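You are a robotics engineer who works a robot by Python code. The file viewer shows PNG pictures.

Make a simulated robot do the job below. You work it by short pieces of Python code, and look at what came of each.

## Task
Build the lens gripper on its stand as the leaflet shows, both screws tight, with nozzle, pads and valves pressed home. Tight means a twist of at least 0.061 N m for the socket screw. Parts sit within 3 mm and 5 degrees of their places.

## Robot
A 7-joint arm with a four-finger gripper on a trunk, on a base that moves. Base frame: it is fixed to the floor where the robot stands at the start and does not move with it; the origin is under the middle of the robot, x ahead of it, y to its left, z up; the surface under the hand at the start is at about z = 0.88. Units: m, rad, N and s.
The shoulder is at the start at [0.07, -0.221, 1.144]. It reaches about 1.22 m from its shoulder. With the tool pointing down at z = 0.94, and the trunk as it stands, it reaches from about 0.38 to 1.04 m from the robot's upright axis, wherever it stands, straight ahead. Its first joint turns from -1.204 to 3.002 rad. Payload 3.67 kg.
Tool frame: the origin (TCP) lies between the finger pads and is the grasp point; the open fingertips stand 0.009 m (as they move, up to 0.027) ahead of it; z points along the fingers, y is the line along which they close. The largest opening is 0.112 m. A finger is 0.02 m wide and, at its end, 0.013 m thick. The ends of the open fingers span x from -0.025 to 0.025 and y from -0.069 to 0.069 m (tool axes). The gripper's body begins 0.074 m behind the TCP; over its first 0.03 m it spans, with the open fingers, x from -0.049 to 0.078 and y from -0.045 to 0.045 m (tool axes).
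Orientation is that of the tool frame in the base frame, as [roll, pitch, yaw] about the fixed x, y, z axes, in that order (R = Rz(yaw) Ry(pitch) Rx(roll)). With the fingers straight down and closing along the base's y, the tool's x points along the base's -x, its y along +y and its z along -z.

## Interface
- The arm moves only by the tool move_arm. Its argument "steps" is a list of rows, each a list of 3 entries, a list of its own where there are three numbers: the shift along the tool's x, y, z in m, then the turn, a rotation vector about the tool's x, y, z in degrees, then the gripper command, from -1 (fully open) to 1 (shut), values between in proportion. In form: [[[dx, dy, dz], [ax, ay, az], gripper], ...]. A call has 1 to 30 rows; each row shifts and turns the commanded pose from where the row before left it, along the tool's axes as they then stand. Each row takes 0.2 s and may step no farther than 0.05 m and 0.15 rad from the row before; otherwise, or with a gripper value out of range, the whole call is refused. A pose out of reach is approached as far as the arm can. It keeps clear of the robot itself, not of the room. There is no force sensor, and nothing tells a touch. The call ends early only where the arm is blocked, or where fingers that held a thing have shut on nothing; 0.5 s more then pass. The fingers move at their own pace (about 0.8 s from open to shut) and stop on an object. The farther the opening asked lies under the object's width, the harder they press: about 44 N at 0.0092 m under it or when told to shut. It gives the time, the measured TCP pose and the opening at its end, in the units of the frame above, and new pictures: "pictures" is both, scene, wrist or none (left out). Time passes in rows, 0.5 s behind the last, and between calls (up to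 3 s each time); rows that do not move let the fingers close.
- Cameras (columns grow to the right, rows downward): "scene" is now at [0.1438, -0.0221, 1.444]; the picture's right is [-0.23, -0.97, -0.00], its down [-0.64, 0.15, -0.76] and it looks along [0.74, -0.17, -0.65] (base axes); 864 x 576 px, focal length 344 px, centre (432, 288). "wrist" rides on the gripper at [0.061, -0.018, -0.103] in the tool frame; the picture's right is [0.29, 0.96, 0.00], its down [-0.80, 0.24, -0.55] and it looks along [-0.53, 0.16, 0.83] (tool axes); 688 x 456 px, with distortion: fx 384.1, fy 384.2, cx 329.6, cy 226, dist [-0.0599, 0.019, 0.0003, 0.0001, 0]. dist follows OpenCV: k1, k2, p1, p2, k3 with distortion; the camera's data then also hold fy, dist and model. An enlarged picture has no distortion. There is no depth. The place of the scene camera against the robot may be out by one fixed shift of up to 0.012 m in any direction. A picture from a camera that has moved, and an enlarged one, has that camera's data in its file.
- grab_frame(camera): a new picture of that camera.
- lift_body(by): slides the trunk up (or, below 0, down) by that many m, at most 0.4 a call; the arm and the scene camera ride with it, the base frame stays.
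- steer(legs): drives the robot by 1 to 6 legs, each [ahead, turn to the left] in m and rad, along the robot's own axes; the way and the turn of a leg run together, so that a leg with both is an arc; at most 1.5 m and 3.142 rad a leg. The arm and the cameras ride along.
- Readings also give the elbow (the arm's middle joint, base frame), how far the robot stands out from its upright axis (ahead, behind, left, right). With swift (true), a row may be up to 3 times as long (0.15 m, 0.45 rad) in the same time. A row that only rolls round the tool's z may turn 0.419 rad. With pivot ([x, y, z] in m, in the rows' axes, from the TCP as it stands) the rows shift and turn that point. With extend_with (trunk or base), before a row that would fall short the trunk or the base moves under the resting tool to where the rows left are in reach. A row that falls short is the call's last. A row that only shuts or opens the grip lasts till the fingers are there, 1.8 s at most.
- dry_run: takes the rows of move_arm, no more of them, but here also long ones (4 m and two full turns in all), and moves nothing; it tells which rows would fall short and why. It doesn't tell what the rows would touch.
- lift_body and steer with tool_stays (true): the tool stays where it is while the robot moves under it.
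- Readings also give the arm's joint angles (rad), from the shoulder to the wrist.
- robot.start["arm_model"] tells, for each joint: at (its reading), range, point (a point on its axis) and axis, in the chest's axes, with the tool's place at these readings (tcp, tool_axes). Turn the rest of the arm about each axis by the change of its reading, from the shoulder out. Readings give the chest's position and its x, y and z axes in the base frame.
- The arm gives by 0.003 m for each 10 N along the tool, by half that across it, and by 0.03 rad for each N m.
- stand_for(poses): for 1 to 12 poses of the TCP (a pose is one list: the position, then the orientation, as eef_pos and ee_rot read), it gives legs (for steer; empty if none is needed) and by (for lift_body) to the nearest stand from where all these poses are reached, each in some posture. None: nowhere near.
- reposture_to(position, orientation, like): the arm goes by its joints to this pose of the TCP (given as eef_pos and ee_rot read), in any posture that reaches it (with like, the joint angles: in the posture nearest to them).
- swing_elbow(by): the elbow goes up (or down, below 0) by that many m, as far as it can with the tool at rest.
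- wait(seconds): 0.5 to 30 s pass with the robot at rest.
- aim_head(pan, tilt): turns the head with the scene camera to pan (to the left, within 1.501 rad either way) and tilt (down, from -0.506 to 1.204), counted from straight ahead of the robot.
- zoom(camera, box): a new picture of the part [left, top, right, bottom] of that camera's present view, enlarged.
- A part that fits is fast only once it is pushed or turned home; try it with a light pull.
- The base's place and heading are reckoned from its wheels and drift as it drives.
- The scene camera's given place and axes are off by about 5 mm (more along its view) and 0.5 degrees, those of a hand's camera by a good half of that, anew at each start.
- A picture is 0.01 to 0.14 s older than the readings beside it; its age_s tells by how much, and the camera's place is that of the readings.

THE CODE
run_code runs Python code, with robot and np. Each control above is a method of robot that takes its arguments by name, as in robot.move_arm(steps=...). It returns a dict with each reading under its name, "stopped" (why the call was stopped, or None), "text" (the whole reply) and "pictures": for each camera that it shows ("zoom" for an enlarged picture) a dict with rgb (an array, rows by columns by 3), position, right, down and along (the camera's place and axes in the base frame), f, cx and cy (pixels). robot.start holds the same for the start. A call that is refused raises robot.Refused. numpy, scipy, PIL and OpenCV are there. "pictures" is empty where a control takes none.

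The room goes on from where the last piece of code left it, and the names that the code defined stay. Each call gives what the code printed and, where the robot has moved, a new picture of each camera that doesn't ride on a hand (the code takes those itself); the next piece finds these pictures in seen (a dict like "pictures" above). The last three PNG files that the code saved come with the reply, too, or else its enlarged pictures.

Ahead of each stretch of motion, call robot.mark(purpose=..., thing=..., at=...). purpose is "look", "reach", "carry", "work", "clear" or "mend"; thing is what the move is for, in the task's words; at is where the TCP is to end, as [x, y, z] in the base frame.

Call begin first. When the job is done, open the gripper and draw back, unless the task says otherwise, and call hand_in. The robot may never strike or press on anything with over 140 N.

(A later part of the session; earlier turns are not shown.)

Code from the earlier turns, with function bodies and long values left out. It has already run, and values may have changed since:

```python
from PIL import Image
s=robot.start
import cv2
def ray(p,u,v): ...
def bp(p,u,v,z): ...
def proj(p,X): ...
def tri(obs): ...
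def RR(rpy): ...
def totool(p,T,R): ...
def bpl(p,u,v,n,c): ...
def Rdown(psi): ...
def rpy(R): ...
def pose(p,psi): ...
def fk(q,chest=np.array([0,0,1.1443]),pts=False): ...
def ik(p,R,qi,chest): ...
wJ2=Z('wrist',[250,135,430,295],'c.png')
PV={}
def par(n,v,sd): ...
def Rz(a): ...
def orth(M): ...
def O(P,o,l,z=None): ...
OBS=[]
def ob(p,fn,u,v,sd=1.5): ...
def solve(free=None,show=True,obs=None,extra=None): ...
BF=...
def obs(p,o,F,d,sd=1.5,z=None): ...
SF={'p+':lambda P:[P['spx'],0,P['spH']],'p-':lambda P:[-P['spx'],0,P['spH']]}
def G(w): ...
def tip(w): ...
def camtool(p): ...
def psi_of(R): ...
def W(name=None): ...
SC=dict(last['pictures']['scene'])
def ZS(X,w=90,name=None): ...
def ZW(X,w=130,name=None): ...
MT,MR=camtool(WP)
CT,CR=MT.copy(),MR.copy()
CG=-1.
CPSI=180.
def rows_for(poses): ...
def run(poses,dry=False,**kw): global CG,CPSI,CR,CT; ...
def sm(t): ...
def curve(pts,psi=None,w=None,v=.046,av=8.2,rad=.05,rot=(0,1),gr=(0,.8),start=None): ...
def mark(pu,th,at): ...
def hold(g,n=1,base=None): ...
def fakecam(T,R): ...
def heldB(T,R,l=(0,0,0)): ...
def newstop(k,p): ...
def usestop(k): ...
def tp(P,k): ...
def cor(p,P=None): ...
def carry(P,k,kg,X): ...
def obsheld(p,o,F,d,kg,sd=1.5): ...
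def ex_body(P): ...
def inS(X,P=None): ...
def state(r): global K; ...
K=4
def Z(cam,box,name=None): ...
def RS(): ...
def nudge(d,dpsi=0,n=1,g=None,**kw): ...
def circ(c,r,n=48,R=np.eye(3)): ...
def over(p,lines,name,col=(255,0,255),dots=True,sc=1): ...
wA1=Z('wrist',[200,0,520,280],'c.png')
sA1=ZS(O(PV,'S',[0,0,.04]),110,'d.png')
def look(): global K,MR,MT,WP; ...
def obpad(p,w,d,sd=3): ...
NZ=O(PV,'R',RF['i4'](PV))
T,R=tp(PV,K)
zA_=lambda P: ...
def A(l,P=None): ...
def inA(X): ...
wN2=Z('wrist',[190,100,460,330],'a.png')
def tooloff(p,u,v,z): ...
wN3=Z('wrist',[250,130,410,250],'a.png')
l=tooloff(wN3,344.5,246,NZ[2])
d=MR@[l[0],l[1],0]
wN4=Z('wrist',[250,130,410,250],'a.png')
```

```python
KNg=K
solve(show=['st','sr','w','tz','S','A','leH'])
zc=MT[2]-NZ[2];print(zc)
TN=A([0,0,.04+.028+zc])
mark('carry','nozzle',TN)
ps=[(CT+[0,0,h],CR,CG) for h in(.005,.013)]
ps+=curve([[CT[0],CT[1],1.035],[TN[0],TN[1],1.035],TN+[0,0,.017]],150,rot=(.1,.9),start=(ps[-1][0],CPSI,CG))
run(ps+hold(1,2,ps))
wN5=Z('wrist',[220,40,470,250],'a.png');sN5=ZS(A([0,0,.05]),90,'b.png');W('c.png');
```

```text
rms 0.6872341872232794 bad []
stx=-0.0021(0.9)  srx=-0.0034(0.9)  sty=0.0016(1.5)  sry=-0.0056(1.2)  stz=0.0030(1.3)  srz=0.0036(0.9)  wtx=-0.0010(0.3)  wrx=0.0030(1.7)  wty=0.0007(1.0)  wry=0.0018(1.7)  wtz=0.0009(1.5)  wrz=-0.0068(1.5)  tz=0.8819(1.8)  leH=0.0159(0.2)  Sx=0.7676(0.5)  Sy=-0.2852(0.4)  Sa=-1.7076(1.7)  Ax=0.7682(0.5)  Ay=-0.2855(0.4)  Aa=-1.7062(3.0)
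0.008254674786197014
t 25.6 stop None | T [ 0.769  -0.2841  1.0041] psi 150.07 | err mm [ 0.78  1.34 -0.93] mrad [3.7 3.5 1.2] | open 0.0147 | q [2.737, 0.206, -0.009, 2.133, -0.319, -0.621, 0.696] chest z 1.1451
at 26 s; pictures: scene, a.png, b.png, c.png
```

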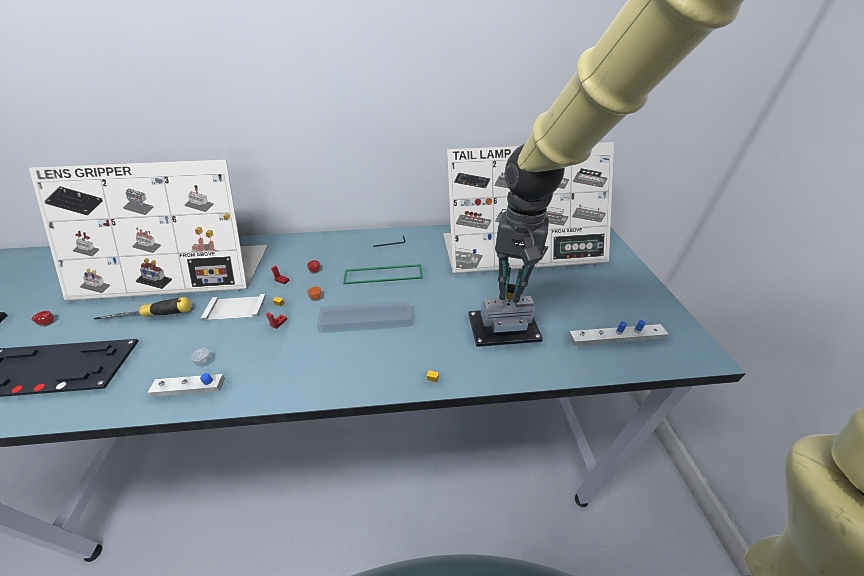

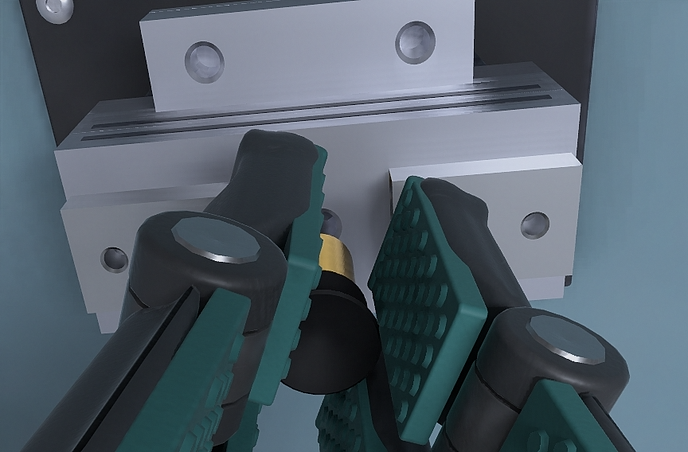

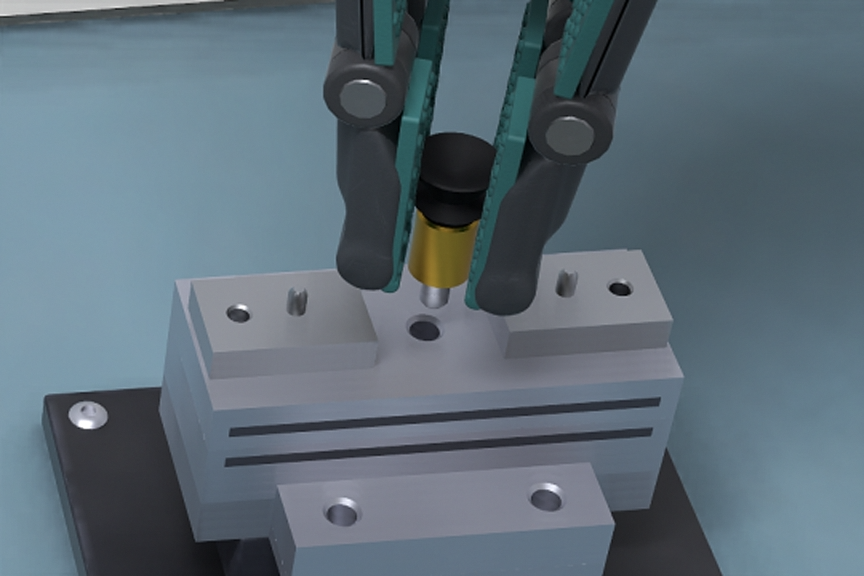

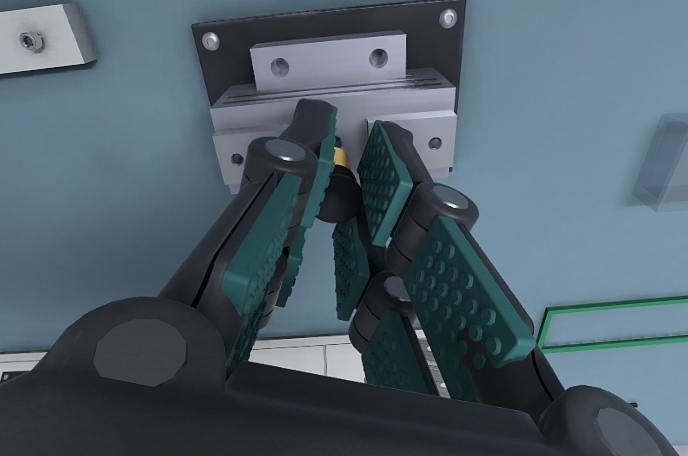

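```python
def kf(k): return [f'k{k}{t}{a}' for t in 'tr' for a in 'xyz']
def locate(p,d,dS=None):
    k=p['k'];usestop(k);n=len(OBS);obs(p,'A',BF,d,z=zA_)
    if dS: obs(p,'S',SF,dS)
    solve(free=kf(k),obs=OBS[n:],extra=[],show=False);T,R=tp(PV,k);print('tool in A mm',inA(T)*1e3,'z axis',Rz(PV['Aa']).T@R[:,2],'psi',psi_of(R),'true-cmd',(T-CT)*1e3);return T,R
T,R=locate(wN5,{'v+':(204,62),'v-':(415,43),'h+':(115,260),'h-':(535,225.5),'t+-':(55,150),'t--':(580,103),'l+':(139,21),'so--':(582,165),'so+-':(60,208)})
KN5=K
print('stem tip',inA(T+R@[0,0,zc+.028+.008])*1e3)
sN6=ZS(A([0,0,.055]),50)
over(sN6,[circ(T+R@[0,0,zc],.0095),circ(T+R@[0,0,zc+.028],.0065),circ(T+R@[0,0,zc+.036],.003),circ(A([0,0,.04]),.004)],'a.png')
wN6=Z('wrist',[270,115,410,235]);over(wN6,[circ(T+R@[0,0,zc],.0095),circ(T+R@[0,0,zc+.028],.0065),circ(A([0,0,.04]),.004)],'b.png')
```

```text
rms 0.555720151909311 bad []
tool in A mm [ 0.4774  1.5309 93.5573] z axis [ 0.001  -0.0023 -1.    ] psi 150.0951072251501 true-cmd [ 1.4525 -0.6796  0.3026]
stem tip [ 0.5224  1.4286 49.3027]
at 26 s; pictures: a.png, b.png
```

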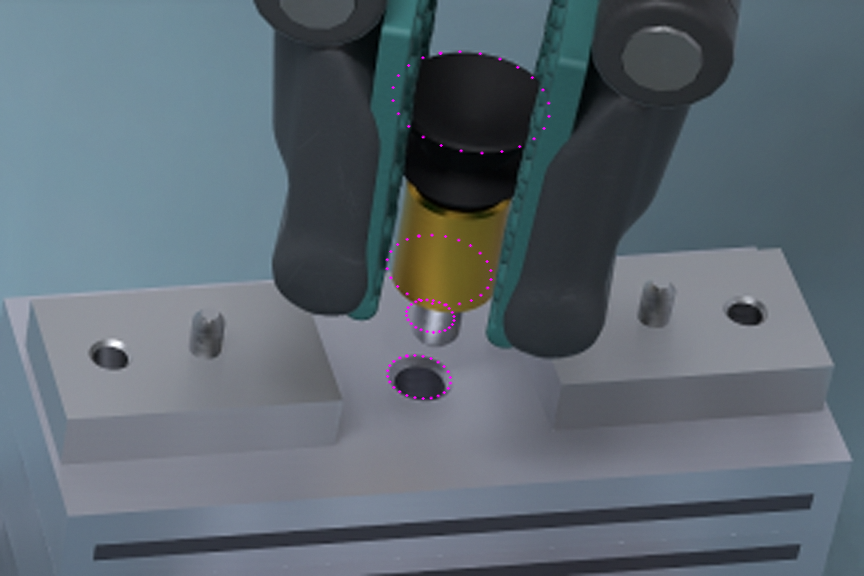

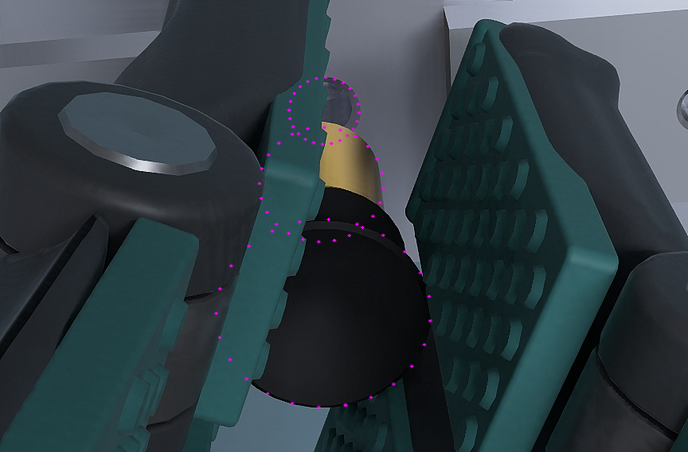

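```python
def RA(): return Rz(PV['Aa'])
c=CT+RA()@[-.0007,-.0011,0]
run([(c+[0,0,-d],CR,CG) for d in (.003,.005,.008,.011,.014)])
def chkN(name='a.png'):
    p=ZS(A([0,0,.055]),50);T,R=tp(PV,K)
    over(p,[circ(A([0,0,.068]),.0095),circ(A([0,0,.04]),.0065)],name);return p
chkN();wN7=Z('wrist',[200,20,490,250],'b.png');print(inA(MT))
```

```text
t 26.8 stop None | T [ 0.767  -0.2851  0.9935] psi 149.94 | err mm [-0.22 -0.49  2.47] mrad [ 5.1  3.1 -1. ] | open 0.0147 | q [2.719, 0.206, -0.012, 2.14, -0.321, -0.597, 0.696] chest z 1.1444
[-0.0002 -0.0012  0.0817]
at 27 s; pictures: scene, a.png, b.png
```

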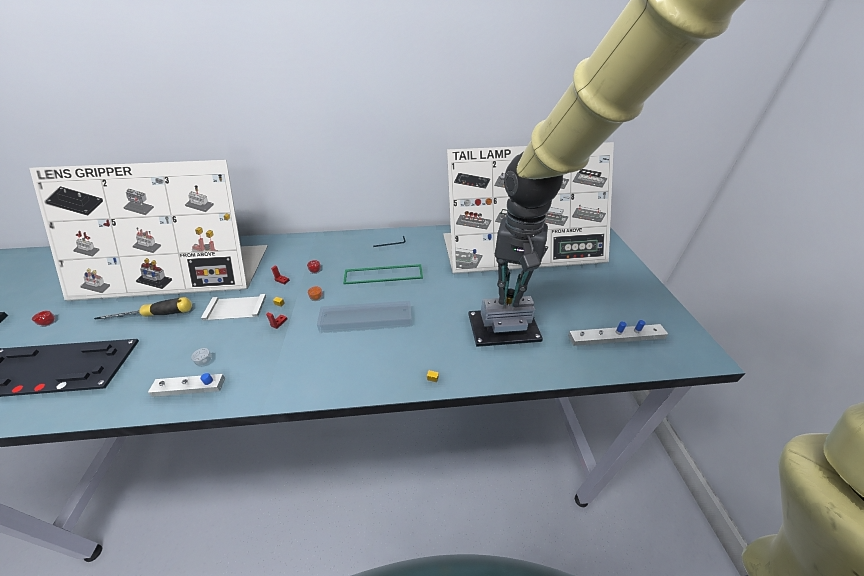

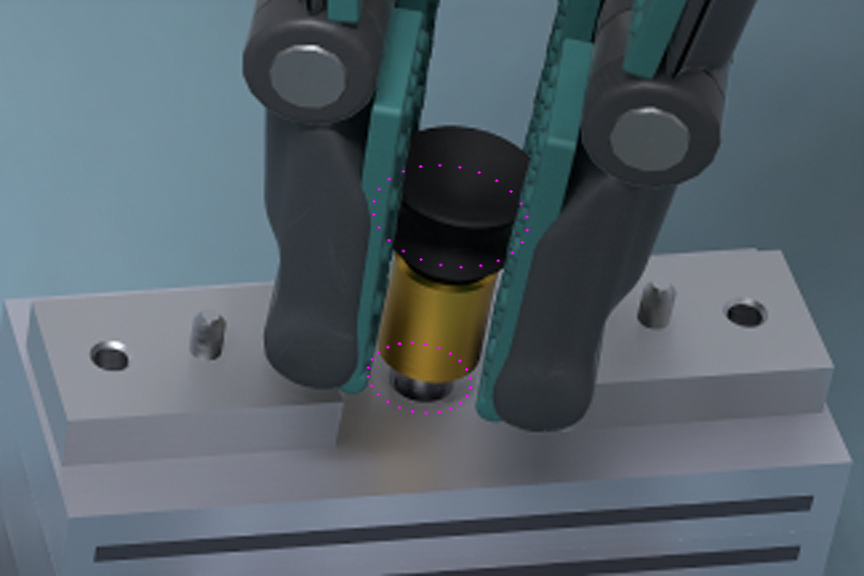

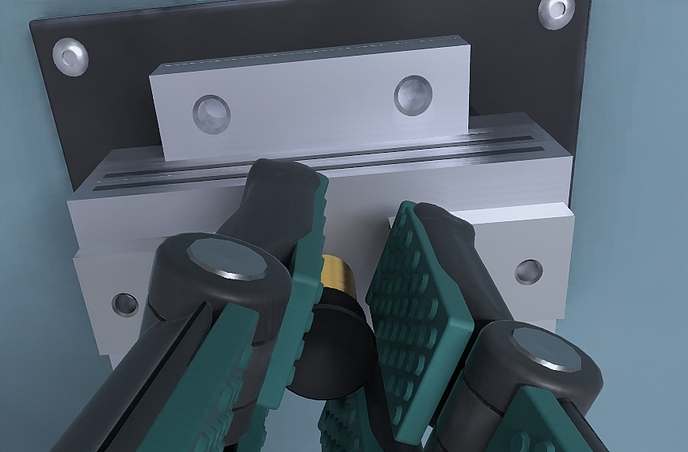

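```python
mark('work','nozzle',TN)
c=CT.copy()
run([(c+[0,0,-d],CR,CG) for d in (.003,.006,.009,.009)])
chkN();wN7=Z('wrist',[200,20,490,250],'b.png');print(inA(MT))
```

```text
t 27.6 stop None | T [ 0.7666 -0.2864  0.9877] psi 149.97 | err mm [-0.58 -1.77  5.59] mrad [ 2.2 -2.9 -0.6] | open 0.0147 | q [2.709, 0.199, -0.014, 2.143, -0.323, -0.578, 0.698] chest z 1.1444
[ 0.0011 -0.0014  0.0758]
at 28 s; pictures: scene, a.png, b.png
```

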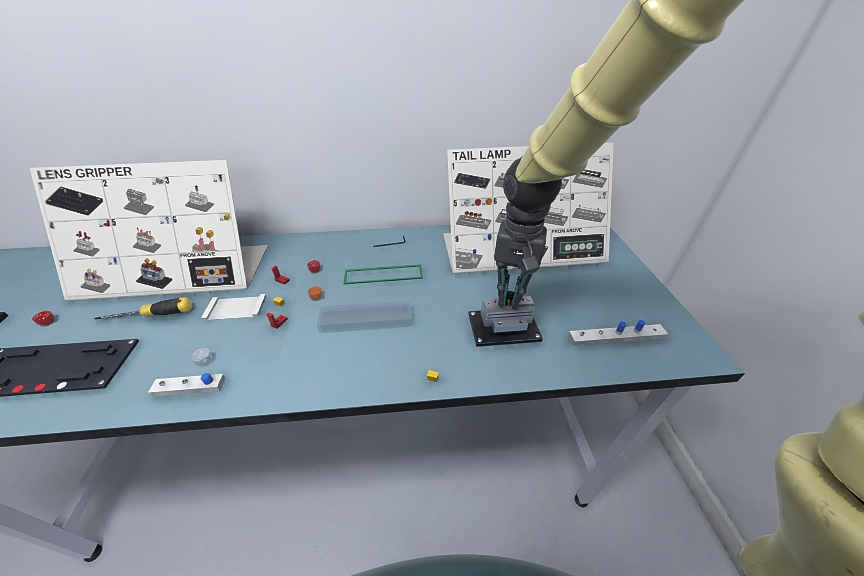

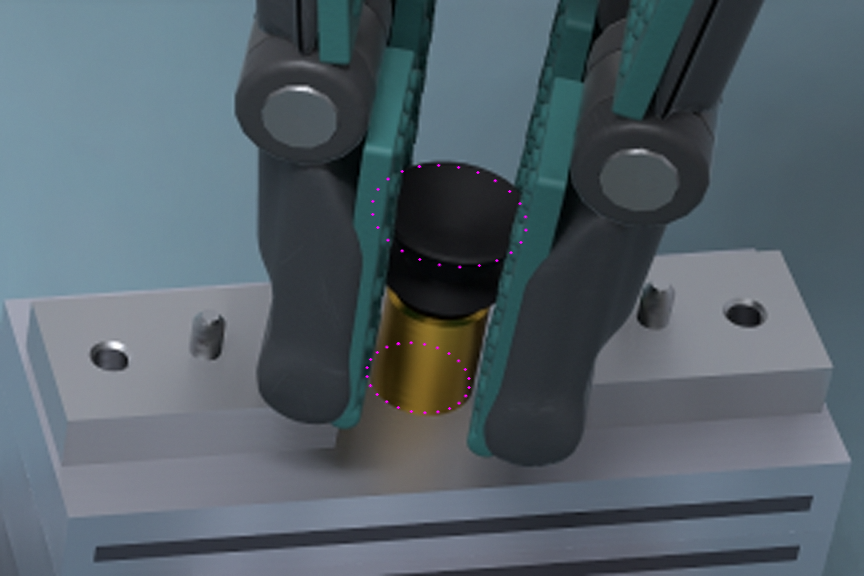

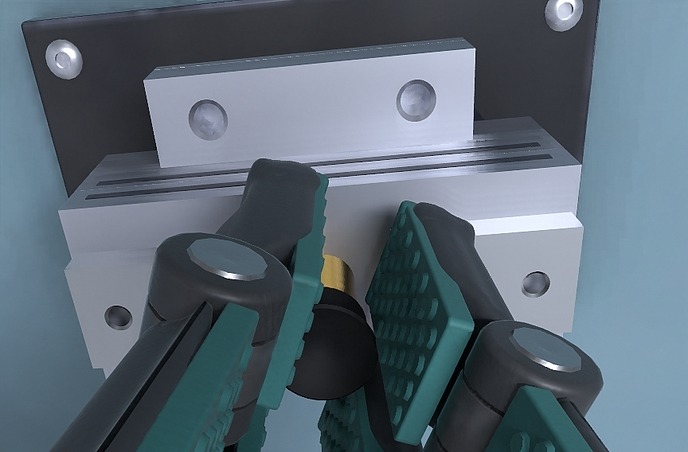

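```python
c=CT.copy()
run([(c+[0,0,d],CR,CG) for d in (.005,.0088,.0088)])
chkN();wN8=Z('wrist',[200,20,490,250],'b.png');print(inA(MT))
```

```text
t 28.4 stop None | T [ 0.7674 -0.2865  0.9887] psi 149.92 | err mm [ 0.14 -1.87 -2.14] mrad [ 3.6  3.5 -1.4] | open 0.0147 | q [2.712, 0.202, -0.014, 2.142, -0.319, -0.59, 0.695] chest z 1.144
[ 0.0011 -0.0007  0.0769]
at 28 s; pictures: scene, a.png, b.png
```

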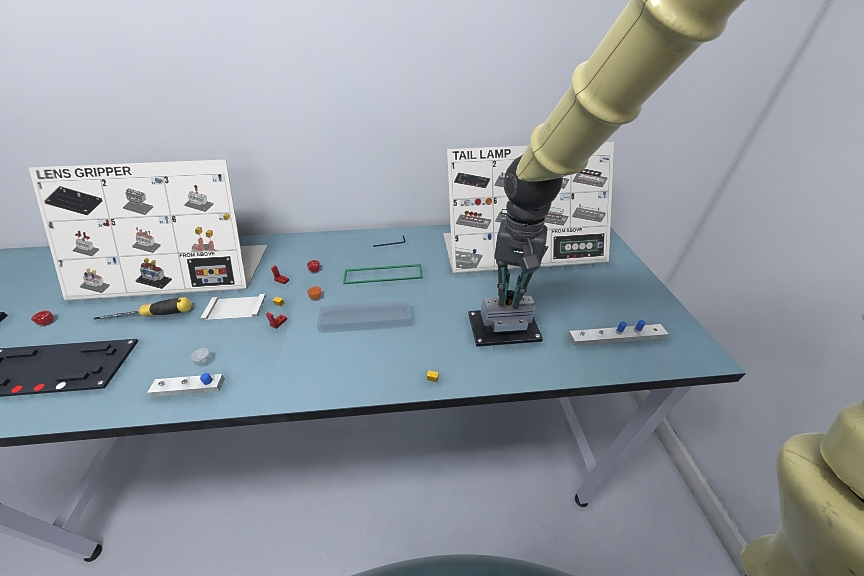

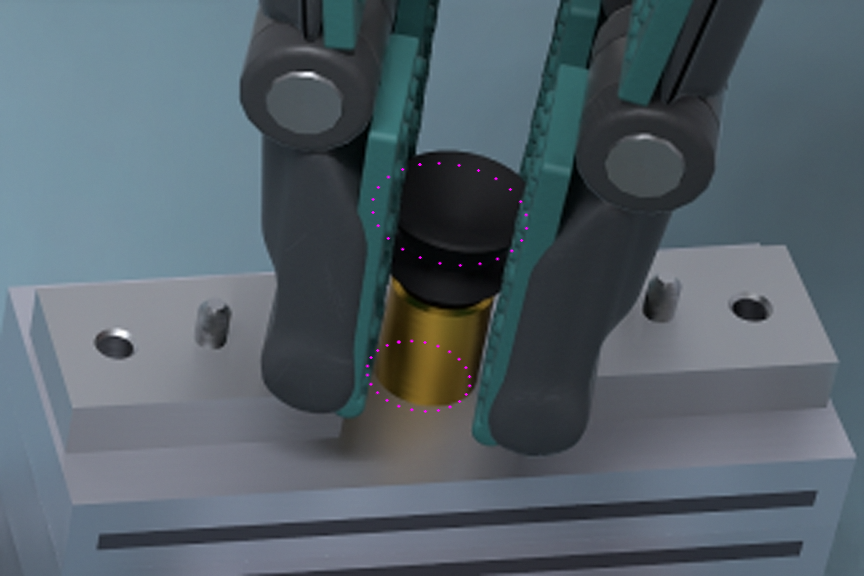

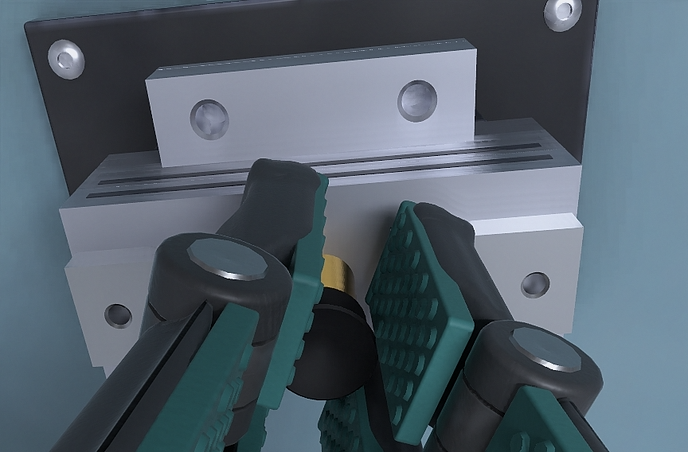

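```python
sJ1=ZS([.925,.19,.89],62,'a.png');sJ2=ZS([1.06,.2,.895],48,'b.png')
im=cv2.resize(wJ2['rgb'][20:430,250:450],None,fx=2,fy=2,interpolation=cv2.INTER_CUBIC);Image.fromarray(im).save('c.png')
```

```text
at 28 s; pictures: a.png, b.png, c.png
```

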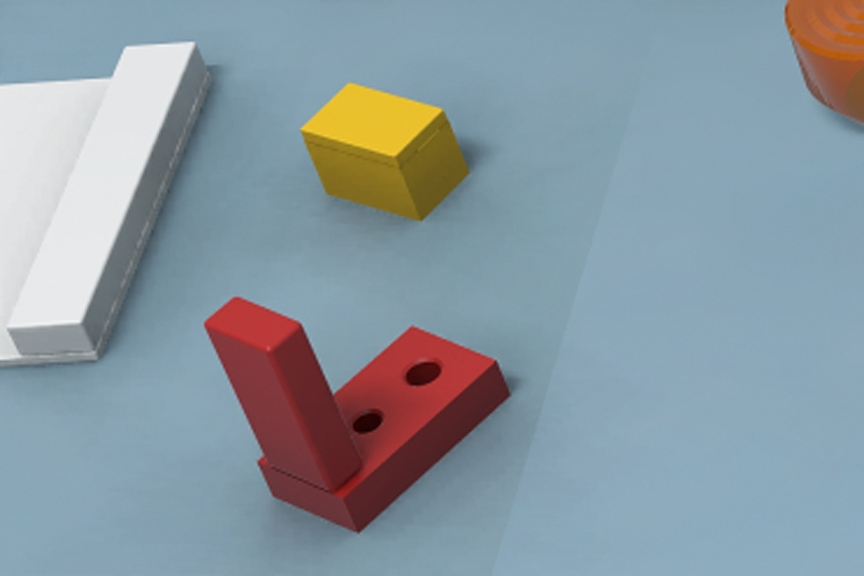

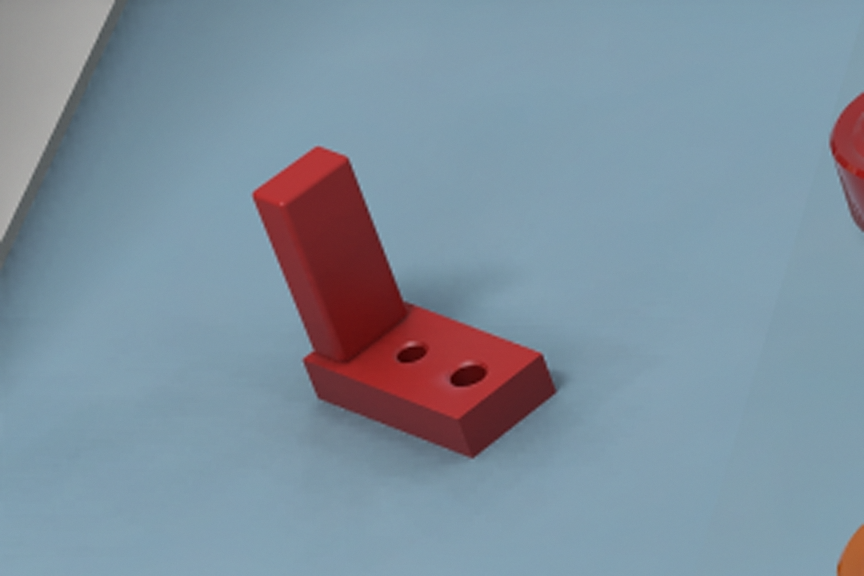

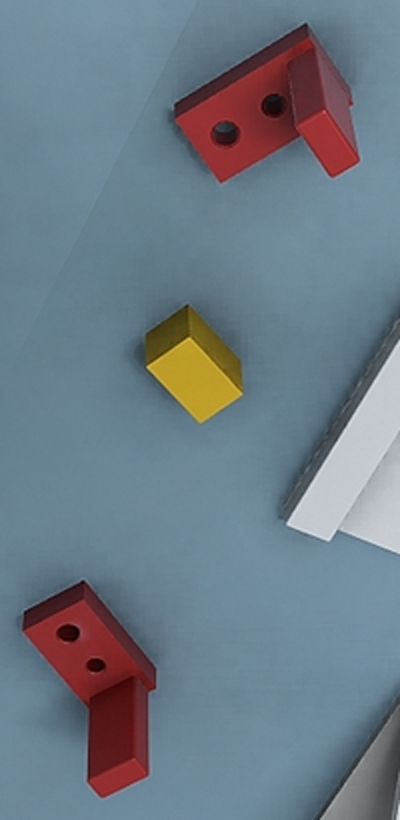

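```python
for n,v in dict(jO=.019,jI=.015,jW=.01,jH=.008,uH=.036,uI=.015,uO=.008,uW=.008,qx=.006,qy=.01,qH=.015).items(): par(n,v,.003)
JF={'pin':lambda P:[0,0,P['jH']],'scr':lambda P:[.012,0,P['jH']]};QF={}
for b,sb in (('+',1),('-',-1)):
    JF['to'+b]=lambda P,sb=sb:[P['jO'],sb*P['jW'],P['jH']];JF['ti'+b]=lambda P,sb=sb:[-P['jI'],sb*P['jW'],P['jH']]
    JF['bo'+b]=lambda P,sb=sb:[P['jO'],sb*P['jW'],0];JF['bi'+b]=lambda P,sb=sb:[-P['jI'],sb*P['jW'],0]
    JF['uo'+b]=lambda P,sb=sb:[-P['uO'],sb*P['uW'],P['uH']];JF['ui'+b]=lambda P,sb=sb:[-P['uI'],sb*P['uW'],P['uH']]
    for a,sa in (('+',1),('-',-1)):
        QF['t'+a+b]=lambda P,sa=sa,sb=sb:[sa*P['qx'],sb*P['qy'],P['qH']];QF['b'+a+b]=lambda P,sa=sa,sb=sb:[sa*P['qx'],sb*P['qy'],0]
def newobj(o,x,y,a): par(o+'x',x,.03);par(o+'y',y,.03);par(o+'a',np.radians(a),.6)
newobj('J1',.9,.19,-35);newobj('J2',1.06,.2,-135);newobj('Q1',.965,.2,-30)
n0=len(OBS)
def crop(d,ox,oy,s_): return {k:((u-.5)/s_+ox,(v-.5)/s_+oy) for k,(u,v) in d.items()}
obs(sJ1,'J1',JF,{'to+':(411,326),'to-':(497,361),'ti-':(343,496),'ti+':(258,461),'bo-':(511,396),'bi-':(358,532),'bi+':(273,496),'ui+':(204,321),'ui-':(272,350),'uo-':(302,324),'uo+':(235,295),'pin':(367,420),'scr':(423,372)},2.5)
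obs(sJ2,'J2',JF,{'to+':(542,353),'to-':(459,419),'ti-':(304,359),'bo+':(557,391),'bo-':(473,458),'bi-':(319,398),'ui-':(251,193),'uo-':(283,205),'uo+':(349,157),'ui+':(318,145),'pin':(412,351),'scr':(468,374)},2.5)
obs(wJ2,'J1',JF,crop({'to+':(220,183),'to-':(174,116),'ti-':(307,36),'bo-':(174,103),'bi-':(306,22),'uo-':(297,128),'ui-':(324,110),'ui+':(360,162),'uo+':(333,179),'pin':(274,105),'scr':(225,134)},250,20,2))
obs(wJ2,'J2',JF,crop({'to+':(23,628),'to-':(83,596),'ti-':(156,687),'bo+':(24,611),'bo-':(83,580),'bi-':(156,670),'uo+':(87,780),'ui+':(101,799),'ui-':(149,775),'uo-':(134,756),'pin':(96,665),'scr':(68,633)},250,20,2))
obs(sJ1,'Q1',QF,{'t-+':(301,129),'t++':(349,83),'t+-':(443,109),'t--':(397,156),'b-+':(327,192),'b--':(422,220),'b+-':(469,173)},2.5)
obs(wJ2,'Q1',QF,crop({'t+-':(145,367),'t--':(189,335),'t-+':(243,391),'t++':(200,423),'b+-':(146,335),'b--':(188,305),'b-+':(241,360)},250,20,2))
solve(show=['J','j','u','Q','q','tz'])
print([np.degrees(PV[o+'a']) for o in ('J1','J2','Q1','A')])
```

```text
rms 0.649832993962789 bad []
tz=0.8817(1.8)  jO=0.0189(0.2)  jI=0.0140(0.3)  jW=0.0090(0.1)  jH=0.0079(0.2)  uH=0.0397(0.2)  uI=0.0137(0.3)  uO=0.0073(0.3)  uW=0.0068(0.1)  qx=0.0061(0.1)  qy=0.0096(0.2)  qH=0.0146(0.4)  J1x=0.8950(0.7)  J1y=0.1958(0.5)  J1a=-0.6866(7.6)  J2x=1.0501(0.8)  J2y=0.2027(0.6)  J2a=-2.2683(7.6)  Q1x=0.9602(0.7)  Q1y=0.1994(0.6)  Q1a=-0.5762(14.3)
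[np.float64(-39.34043729350825), np.float64(-129.965431150281), np.float64(-33.014326671703785), np.float64(-97.80296442246237)]
at 28 s; pictures: none, as the robot has not moved
```

```python
for n,v in dict(jO=.019,jI=.014,jW=.009,jH=.008,uH=.04,uI=.0139,uO=.0071,uW=.0069,leH=.016).items(): par(n,v,.0001)
sc0=dict(s['pictures']['scene']);sc0['cam']='s';sc0['st']=0
print('leaflet',bp(cor(SC),246,288,PV['tz']),bp(cor(wJ2),459,360,PV['tz']),bp(cor(SC),66,299,PV['tz']),tri([(cor(SC),29,167),(cor(sc0),69,143)]))
tl=tri([(cor(SC),29,167),(cor(sc0),69,143)])[0];print(bp(cor(SC),228,160,tl[2]))
print('leaflet2',tri([(cor(SC),448,149),(cor(sc0),432,128)]),bp(cor(SC),454,272,PV['tz']))
c=CT+[0,0,-.0045]
run([(c,CR,CG),(c,CR,CG)])
mark('clear','nozzle',c+[0,0,.045])
run([(c,CR,G(.032)),(c+[0,0,.015],CR,G(.032)),(c+[0,0,.04],CR,G(.032))])
def jawT(o): return O(PV,o,[-.0105+.015,0,.022+tip(.014)])
TJ=jawT('J1');mark('reach','first red finger',TJ)
ps=curve([CT+[0,.02,.02],[TJ[0],TJ[1],1.03],TJ+[0,0,.035]],np.degrees(PV['J1a'])%360,rot=(0,.95))
run(ps+hold(CG,1,ps))
W('a.png');wJ3=ZW(O(PV,'J1',[0,0,.02]),200,'b.png');sA2=ZS(A([0,0,.02]),110,'c.png')
```

```text
leaflet [1.0404 0.287  0.8817] [1.0366 0.2845 0.8817] [1.0999 0.704  0.8817] (array([1.2376, 0.6771, 1.1486]), [0.0003204715716961305, 0.00032047157169598034])
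[1.1744 0.256  1.1486]
leaflet2 (array([ 1.0845, -0.238 ,  1.1613]), [4.978887345176473e-05, 4.978887345196893e-05]) [ 0.9798 -0.2329  0.8817]
t 28.9 stop None | T [ 0.7678 -0.2849  0.9893] psi 150.05 | err mm [ 0.59 -0.26  2.97] mrad [ 4.3 -1.5  0.8] | open 0.0147 | q [2.71, 0.201, -0.014, 2.143, -0.319, -0.581, 0.695] chest z 1.1444
t 30.2 stop None | T [ 0.7665 -0.2845  1.026 ] psi 150.01 | err mm [-0.7   0.13 -0.32] mrad [5.6 1.2 0.2] | open 0.0321 | q [2.775, 0.201, -0.009, 2.131, -0.3, -0.658, 0.682] chest z 1.1452
t 35.5 stop None | T [0.8986 0.1916 0.9623] psi 320.53 | err mm [ 0.14 -1.43 -2.63] mrad [-3.8  7.5 -2.3] | open 0.0321 | q [2.093, -0.002, 0.946, 1.482, -0.908, -1.096, -1.311] chest z 1.1451
at 35 s; pictures: scene, a.png, b.png, c.png
```

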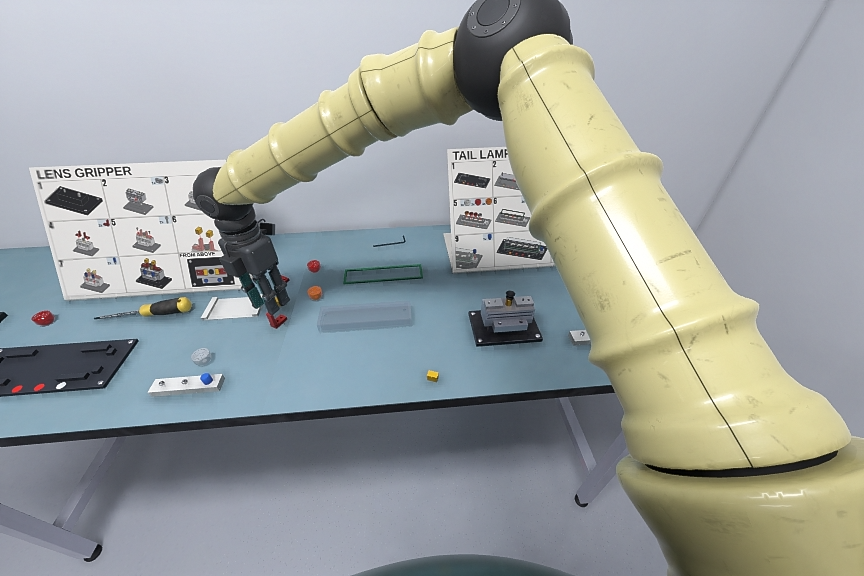

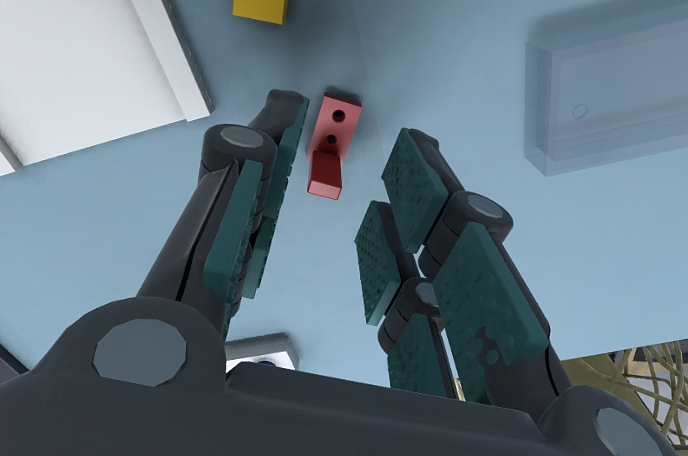

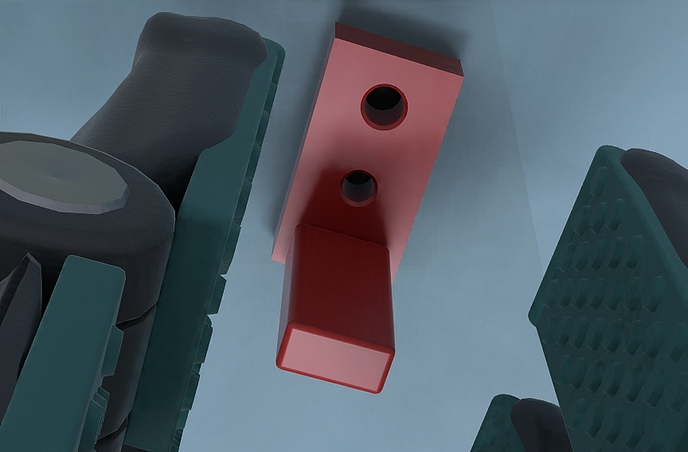

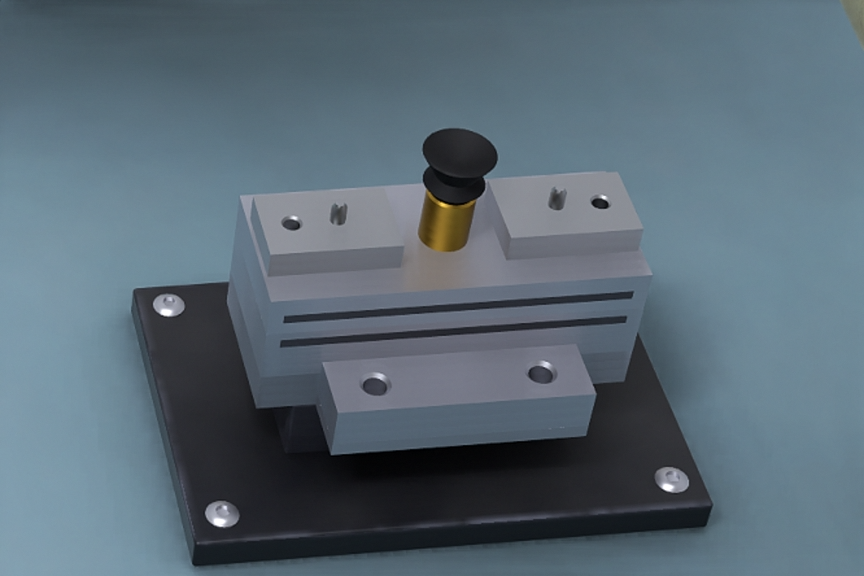

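```python
def of(o): return [o+'x',o+'y',o+'a']
def relobj(p,o,F,d,sd=1.5):
    k=p['k'];usestop(k);obs(p,o,F,d,sd);solve(free=kf(k)+of(o),show=False)
    T,R=tp(PV,k);print(o,'in tool mm',R.T@(O(PV,o,[0,0,0])-T)*1e3,'yaw',np.degrees(PV[o+'a'])%360,'psi',psi_of(R),'true-cmd',(T-CT)*1e3);return T,R
T,R=relobj(wJ3,'J1',JF,{'to+':(335,38),'to-':(464,76),'ti+':(272,260),'bo+':(336,22),'bo-':(461,60),'scr':(384.5,107),'pin':(358.5,189)})
TJ=jawT('J1');print(TJ,CT)
Rj=Rdown(np.degrees(PV['J1a']))
run([(TJ+[0,0,h],Rj,G(w)) for h,w in((.02,.032),(.008,.028),(.002,.024),(.001,.024),(.001,.024))])
wJ4=Z('wrist',[240,90,430,300],'a.png')
```

```text
rms 0.6619067847844498 bad []
J1 in tool mm [-3.9376  0.0669 80.6116] yaw 320.9232600391809 psi 320.5030488365774 true-cmd [ 0.0666  0.3256 -2.5545]
[0.8984 0.193  0.9299] [0.8985 0.193  0.9649]
t 36.6 stop None | T [0.8978 0.1913 0.93  ] psi 320.82 | err mm [-0.6  -1.7  -0.87] mrad [-2.6  7.9 -1.8] | open 0.0238 | q [2.065, -0.012, 0.918, 1.485, -0.925, -1.056, -1.309] chest z 1.1451
at 37 s; pictures: scene, a.png
```

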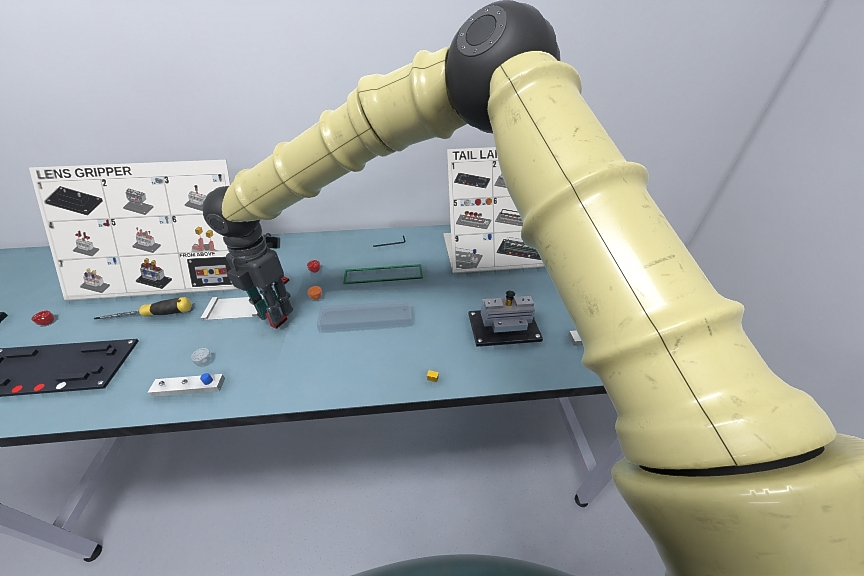

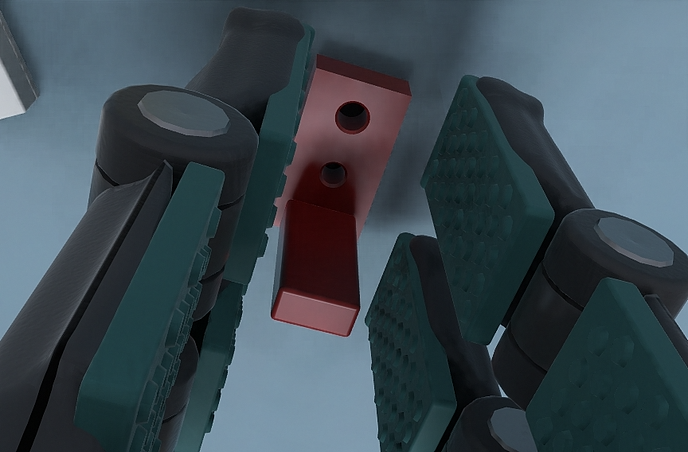

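```python
T,R=relobj(wJ4,'J1',JF,{'to-':(412,96),'bo+':(318,54),'bo-':(409,82),'scr':(352.5,118),'pin':(333.5,175)})
run(hold(1.))
KJ1=K
wJ5=Z('wrist',[270,100,410,260],'a.png');W('b.png');ZS(O(PV,'J1',[0,0,.03]),80,'c.png');
```

```text
rms 0.6583119986658323 bad []
J1 in tool mm [-4.8776 -0.1146 48.1738] yaw 320.8991262728142 psi 320.8361436308851 true-cmd [ 0.4695 -0.3579 -0.9874]
t 37.8 stop None | T [0.8983 0.1909 0.93  ] psi 320.78 | err mm [-0.12 -2.1  -0.92] mrad [-4.   4.4 -2.6] | open 0.0141 | q [2.066, -0.014, 0.916, 1.487, -0.927, -1.052, -1.306] chest z 1.1451
at 38 s; pictures: scene, a.png, b.png, c.png
```

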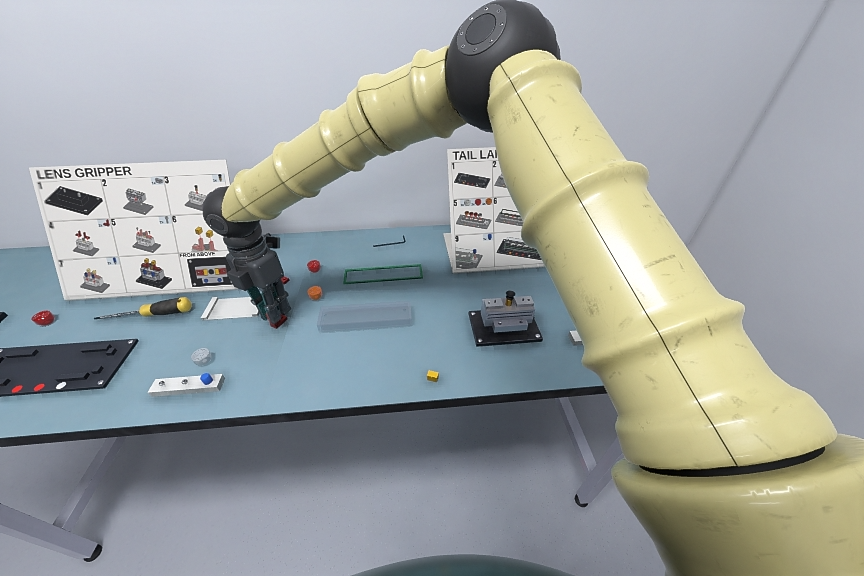

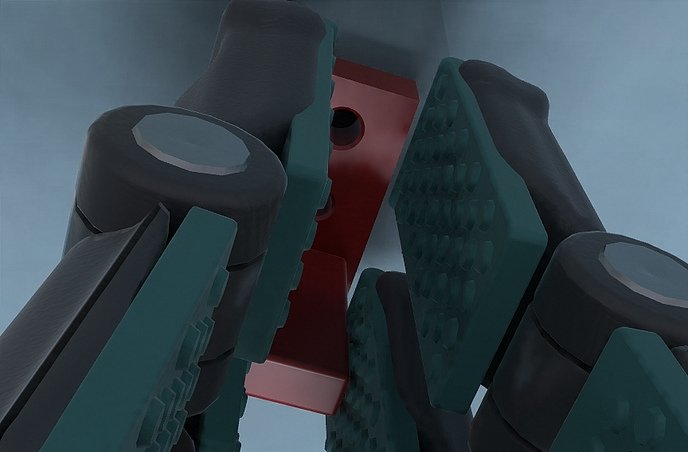

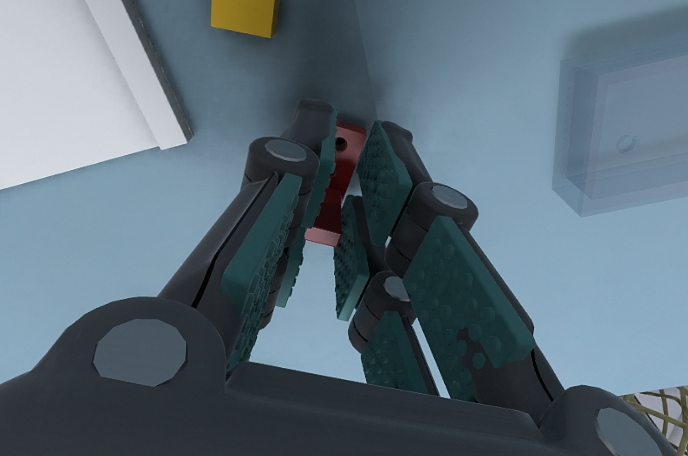

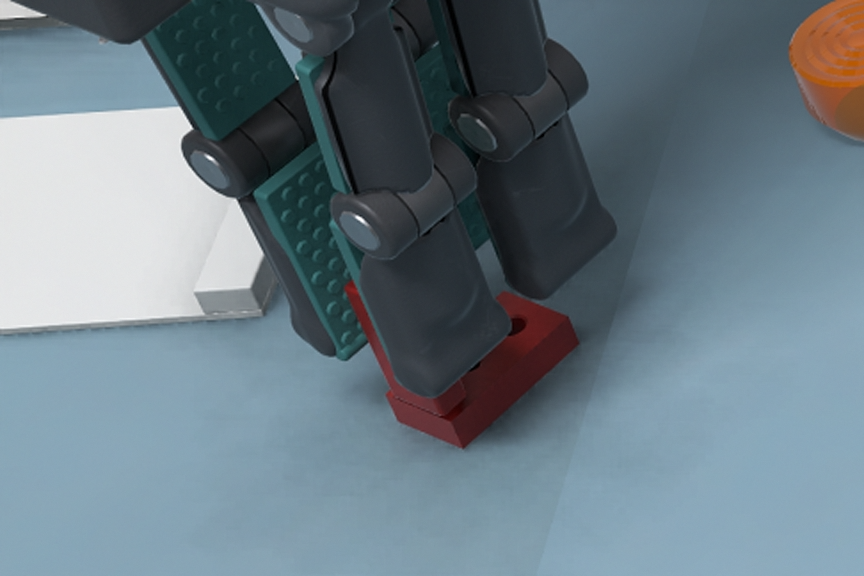

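```python
lj=np.array([-.0049,-.0001,.0482]);PSA=np.degrees(PV['Aa'])%360
TP=A([.029,0,.048])-Rdown(PSA)@lj
mark('carry','first red finger',TP)
ps=curve([[CT[0],CT[1],1.0],[TP[0],TP[1],1.065],TP+[0,0,.011]],PSA,rot=(.08,.85),rad=.03)
run(ps+hold(1,2,ps))
wJ6=Z('wrist',[200,0,520,260],'a.png');wJ7=Z('wrist',[270,100,410,260],'b.png');sJ3=ZS(A([.02,0,.055]),64,'c.png')
```

```text
t 41.5 stop None | T [ 0.7597 -0.32    1.0191] psi 262.03 | err mm [-3.65 -1.23  0.33] mrad [ 4.8  3.9 -2.9] | open 0.0141 | q [2.697, 0.768, 0.326, 2.135, -1.026, -1.025, -0.71] chest z 1.1456
at 42 s; pictures: scene, a.png, b.png, c.png
```

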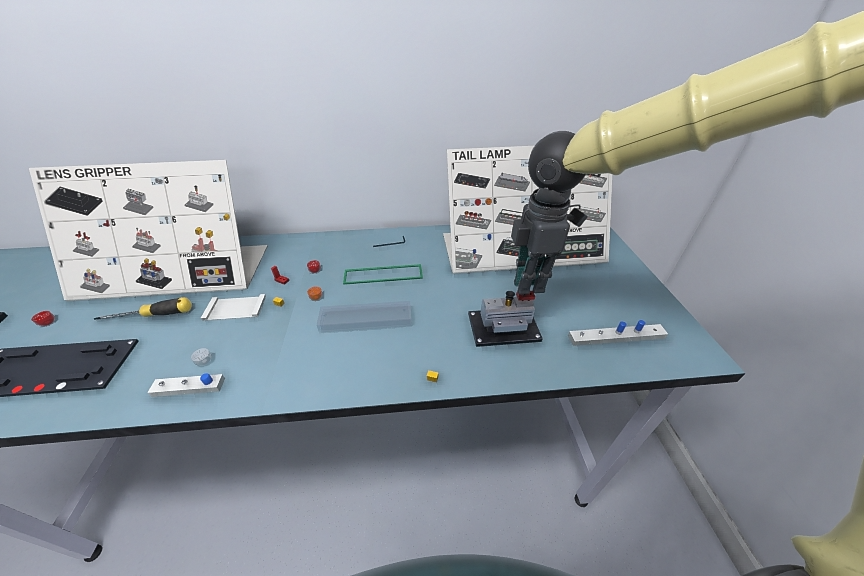

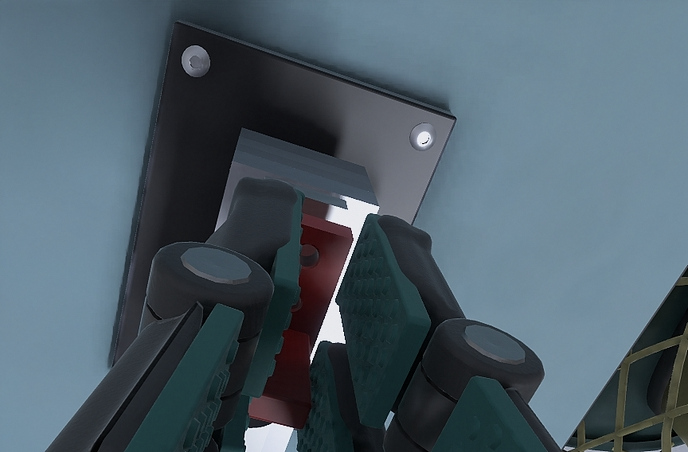

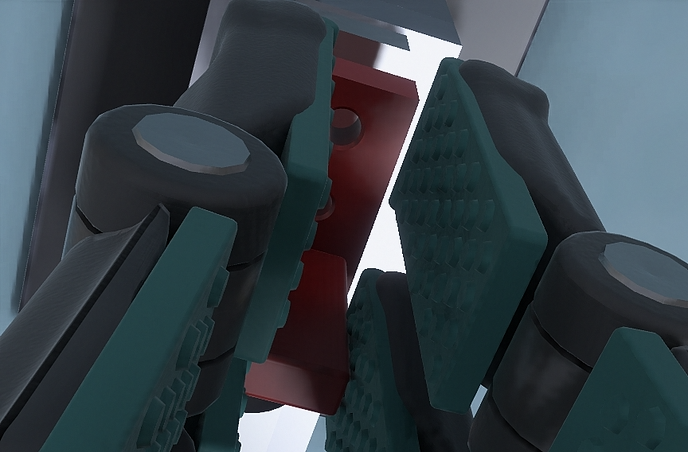

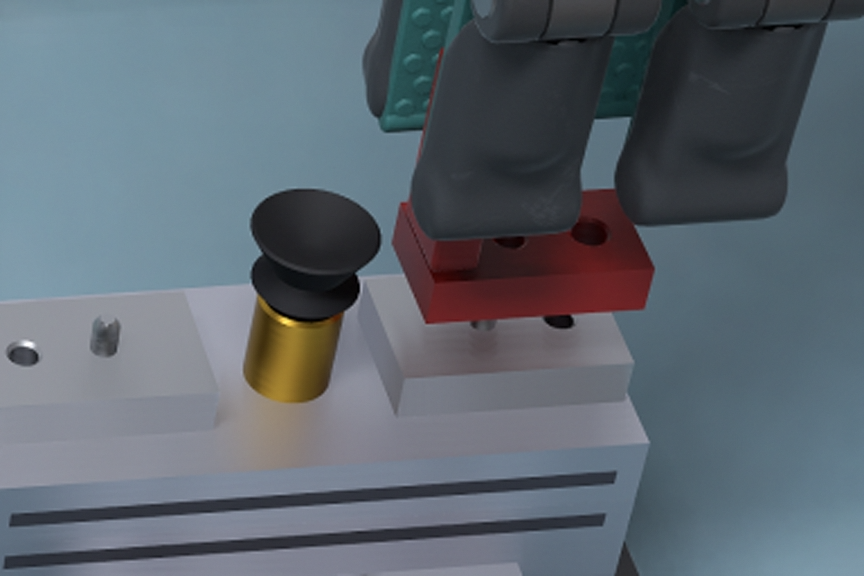

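```python
AN='A2'
par('A2x',PV['Ax'],.001);par('A2y',PV['Ay'],.001);par('A2a',PV['Aa'],.02)
def A(l,P=None): P=P or PV;return O(P,AN,l,zA_(P))
def RA(): return Rz(PV[AN+'a'])
def inA(X): return RA().T@(X-A([0,0,0]))
def align(p,d=None,dS=None):
    X=[A(BF[k](PV)) for k in (d or {})]+[O(PV,'S',SF[k](PV)) for k in (dS or {})];uv=np.array(list((d or {}).values())+list((dS or {}).values()))
    e=uv-proj(cor(p),X);m=e.mean(0);p['cx']+=m[0];p['cy']+=m[1];print('shift',m,'res',np.round((e-m).ravel(),1))
align(sA2,dS={'s-+':(168.5,305),'s--':(222,513.5),'s+-':(671.5,479.5)})
obs(sA2,AN,BF,{'h-':(291,223),'h+':(600,202),'v-':(376,383),'v+':(542,372),'t-+':(240,196),'t--':(272,303),'t+-':(652,274),'l-':(339,413),'l+':(596,393),'b--':(257,408)},z=zA_)
usestop(K)
obs(wJ6,AN,BF,{'t+-':(379,206),'b++':(242,128),'t++':(232,161)},z=zA_);obs(wJ6,'S',SF,{'s++':(195,61),'s+-':(423.5,137)},1)
obs(wJ7,AN,BF,{'t+-':(462,46)},z=zA_)
solve(free=kf(K)+of(AN),show=['A']);print(PV['Ax'],PV['Ay'],PV['Aa'])
align(sJ3,{'t+-':(649,442),'so+-':(634,362),'si+-':(404,377),'h-':(23,353),'si--':(218,392),'si-+':(186,290)})
def newheld(h,l,sd=(.0005,.0002,.0005),yaw=0,sr=(.004,.008,.01)):
    for a,v,q in zip('xyz',l,sd): par(h+a,v,q)
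    for a,v,q in zip(('u','v','a'),(0,0,yaw),sr): par(h+a,v,q)
    return [h+a for a in 'xyzuva']
FL=np.diag([1,-1,-1.])
def HW(P,h,k,l):
    T,R=tp(P,k);D=cv2.Rodrigues(np.array([P[h+'u'],P[h+'v'],0.]))[0]
    return T+R@(np.array([P[h+a] for a in 'xyz'])+D@FL@Rz(P[h+'a'])@np.array(l,float))
def obsH(p,h,F,d,sd=1.5):
    for n,(u,v) in d.items(): ob(p,lambda P,n=n:HW(P,h,p['k'],F[n](P)),u,v,sd)
hf=newheld('H1',lj)
obsH(wJ7,'H1',JF,{'to-':(419,101),'bo-':(416,82),'scr':(344,128)})
obsH(sJ3,'H1',JF,{'ti+':(401,203),'ti-':(435,279),'to-':(654,266),'bo-':(645,308),'bi-':(427,323),'bi+':(392,244),'scr':(589,232)})
solve(free=kf(K)+hf,show=['H'])
for l in ([0,0,0],[.012,0,0]): print(inA(HW(PV,'H1',K,l))*1e3)
print((tp(PV,K)[0]-CT)*1e3,psi_of(tp(PV,K)[1]),np.degrees(PV[AN+'a'])%360)
```

```text
shift [-0.4891 -0.0363] res [ 0.2  0.2 -0.1 -0.4 -0.1  0.2]
rms 0.6544929647943976 bad []
A2x=0.7675(0.1)  A2y=-0.2853(0.1)  A2a=-1.7086(2.9)
0.7680775834125665 -0.2851547776707488 -1.7069837473828426
shift [-0.7117 -1.122 ] res [ 0.4  0.4  0.8  0.2 -0.1 -1.  -1.7  0.3 -1.6  1.   2.3 -0.9]
rms 0.678569777286346 bad []
H1x=-0.0052(0.2)  H1y=0.0001(0.1)  H1z=0.0480(0.4)  H1u=-0.0027(4.2)  H1v=0.0036(6.1)  H1a=0.0002(6.0)
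[29.4494 -2.2623 59.2933]
[41.4494 -2.2705 59.2759]
[-2.6546 -0.8587  0.0864] 262.0537661082235 262.10365098720234
at 42 s; pictures: none, as the robot has not moved
```

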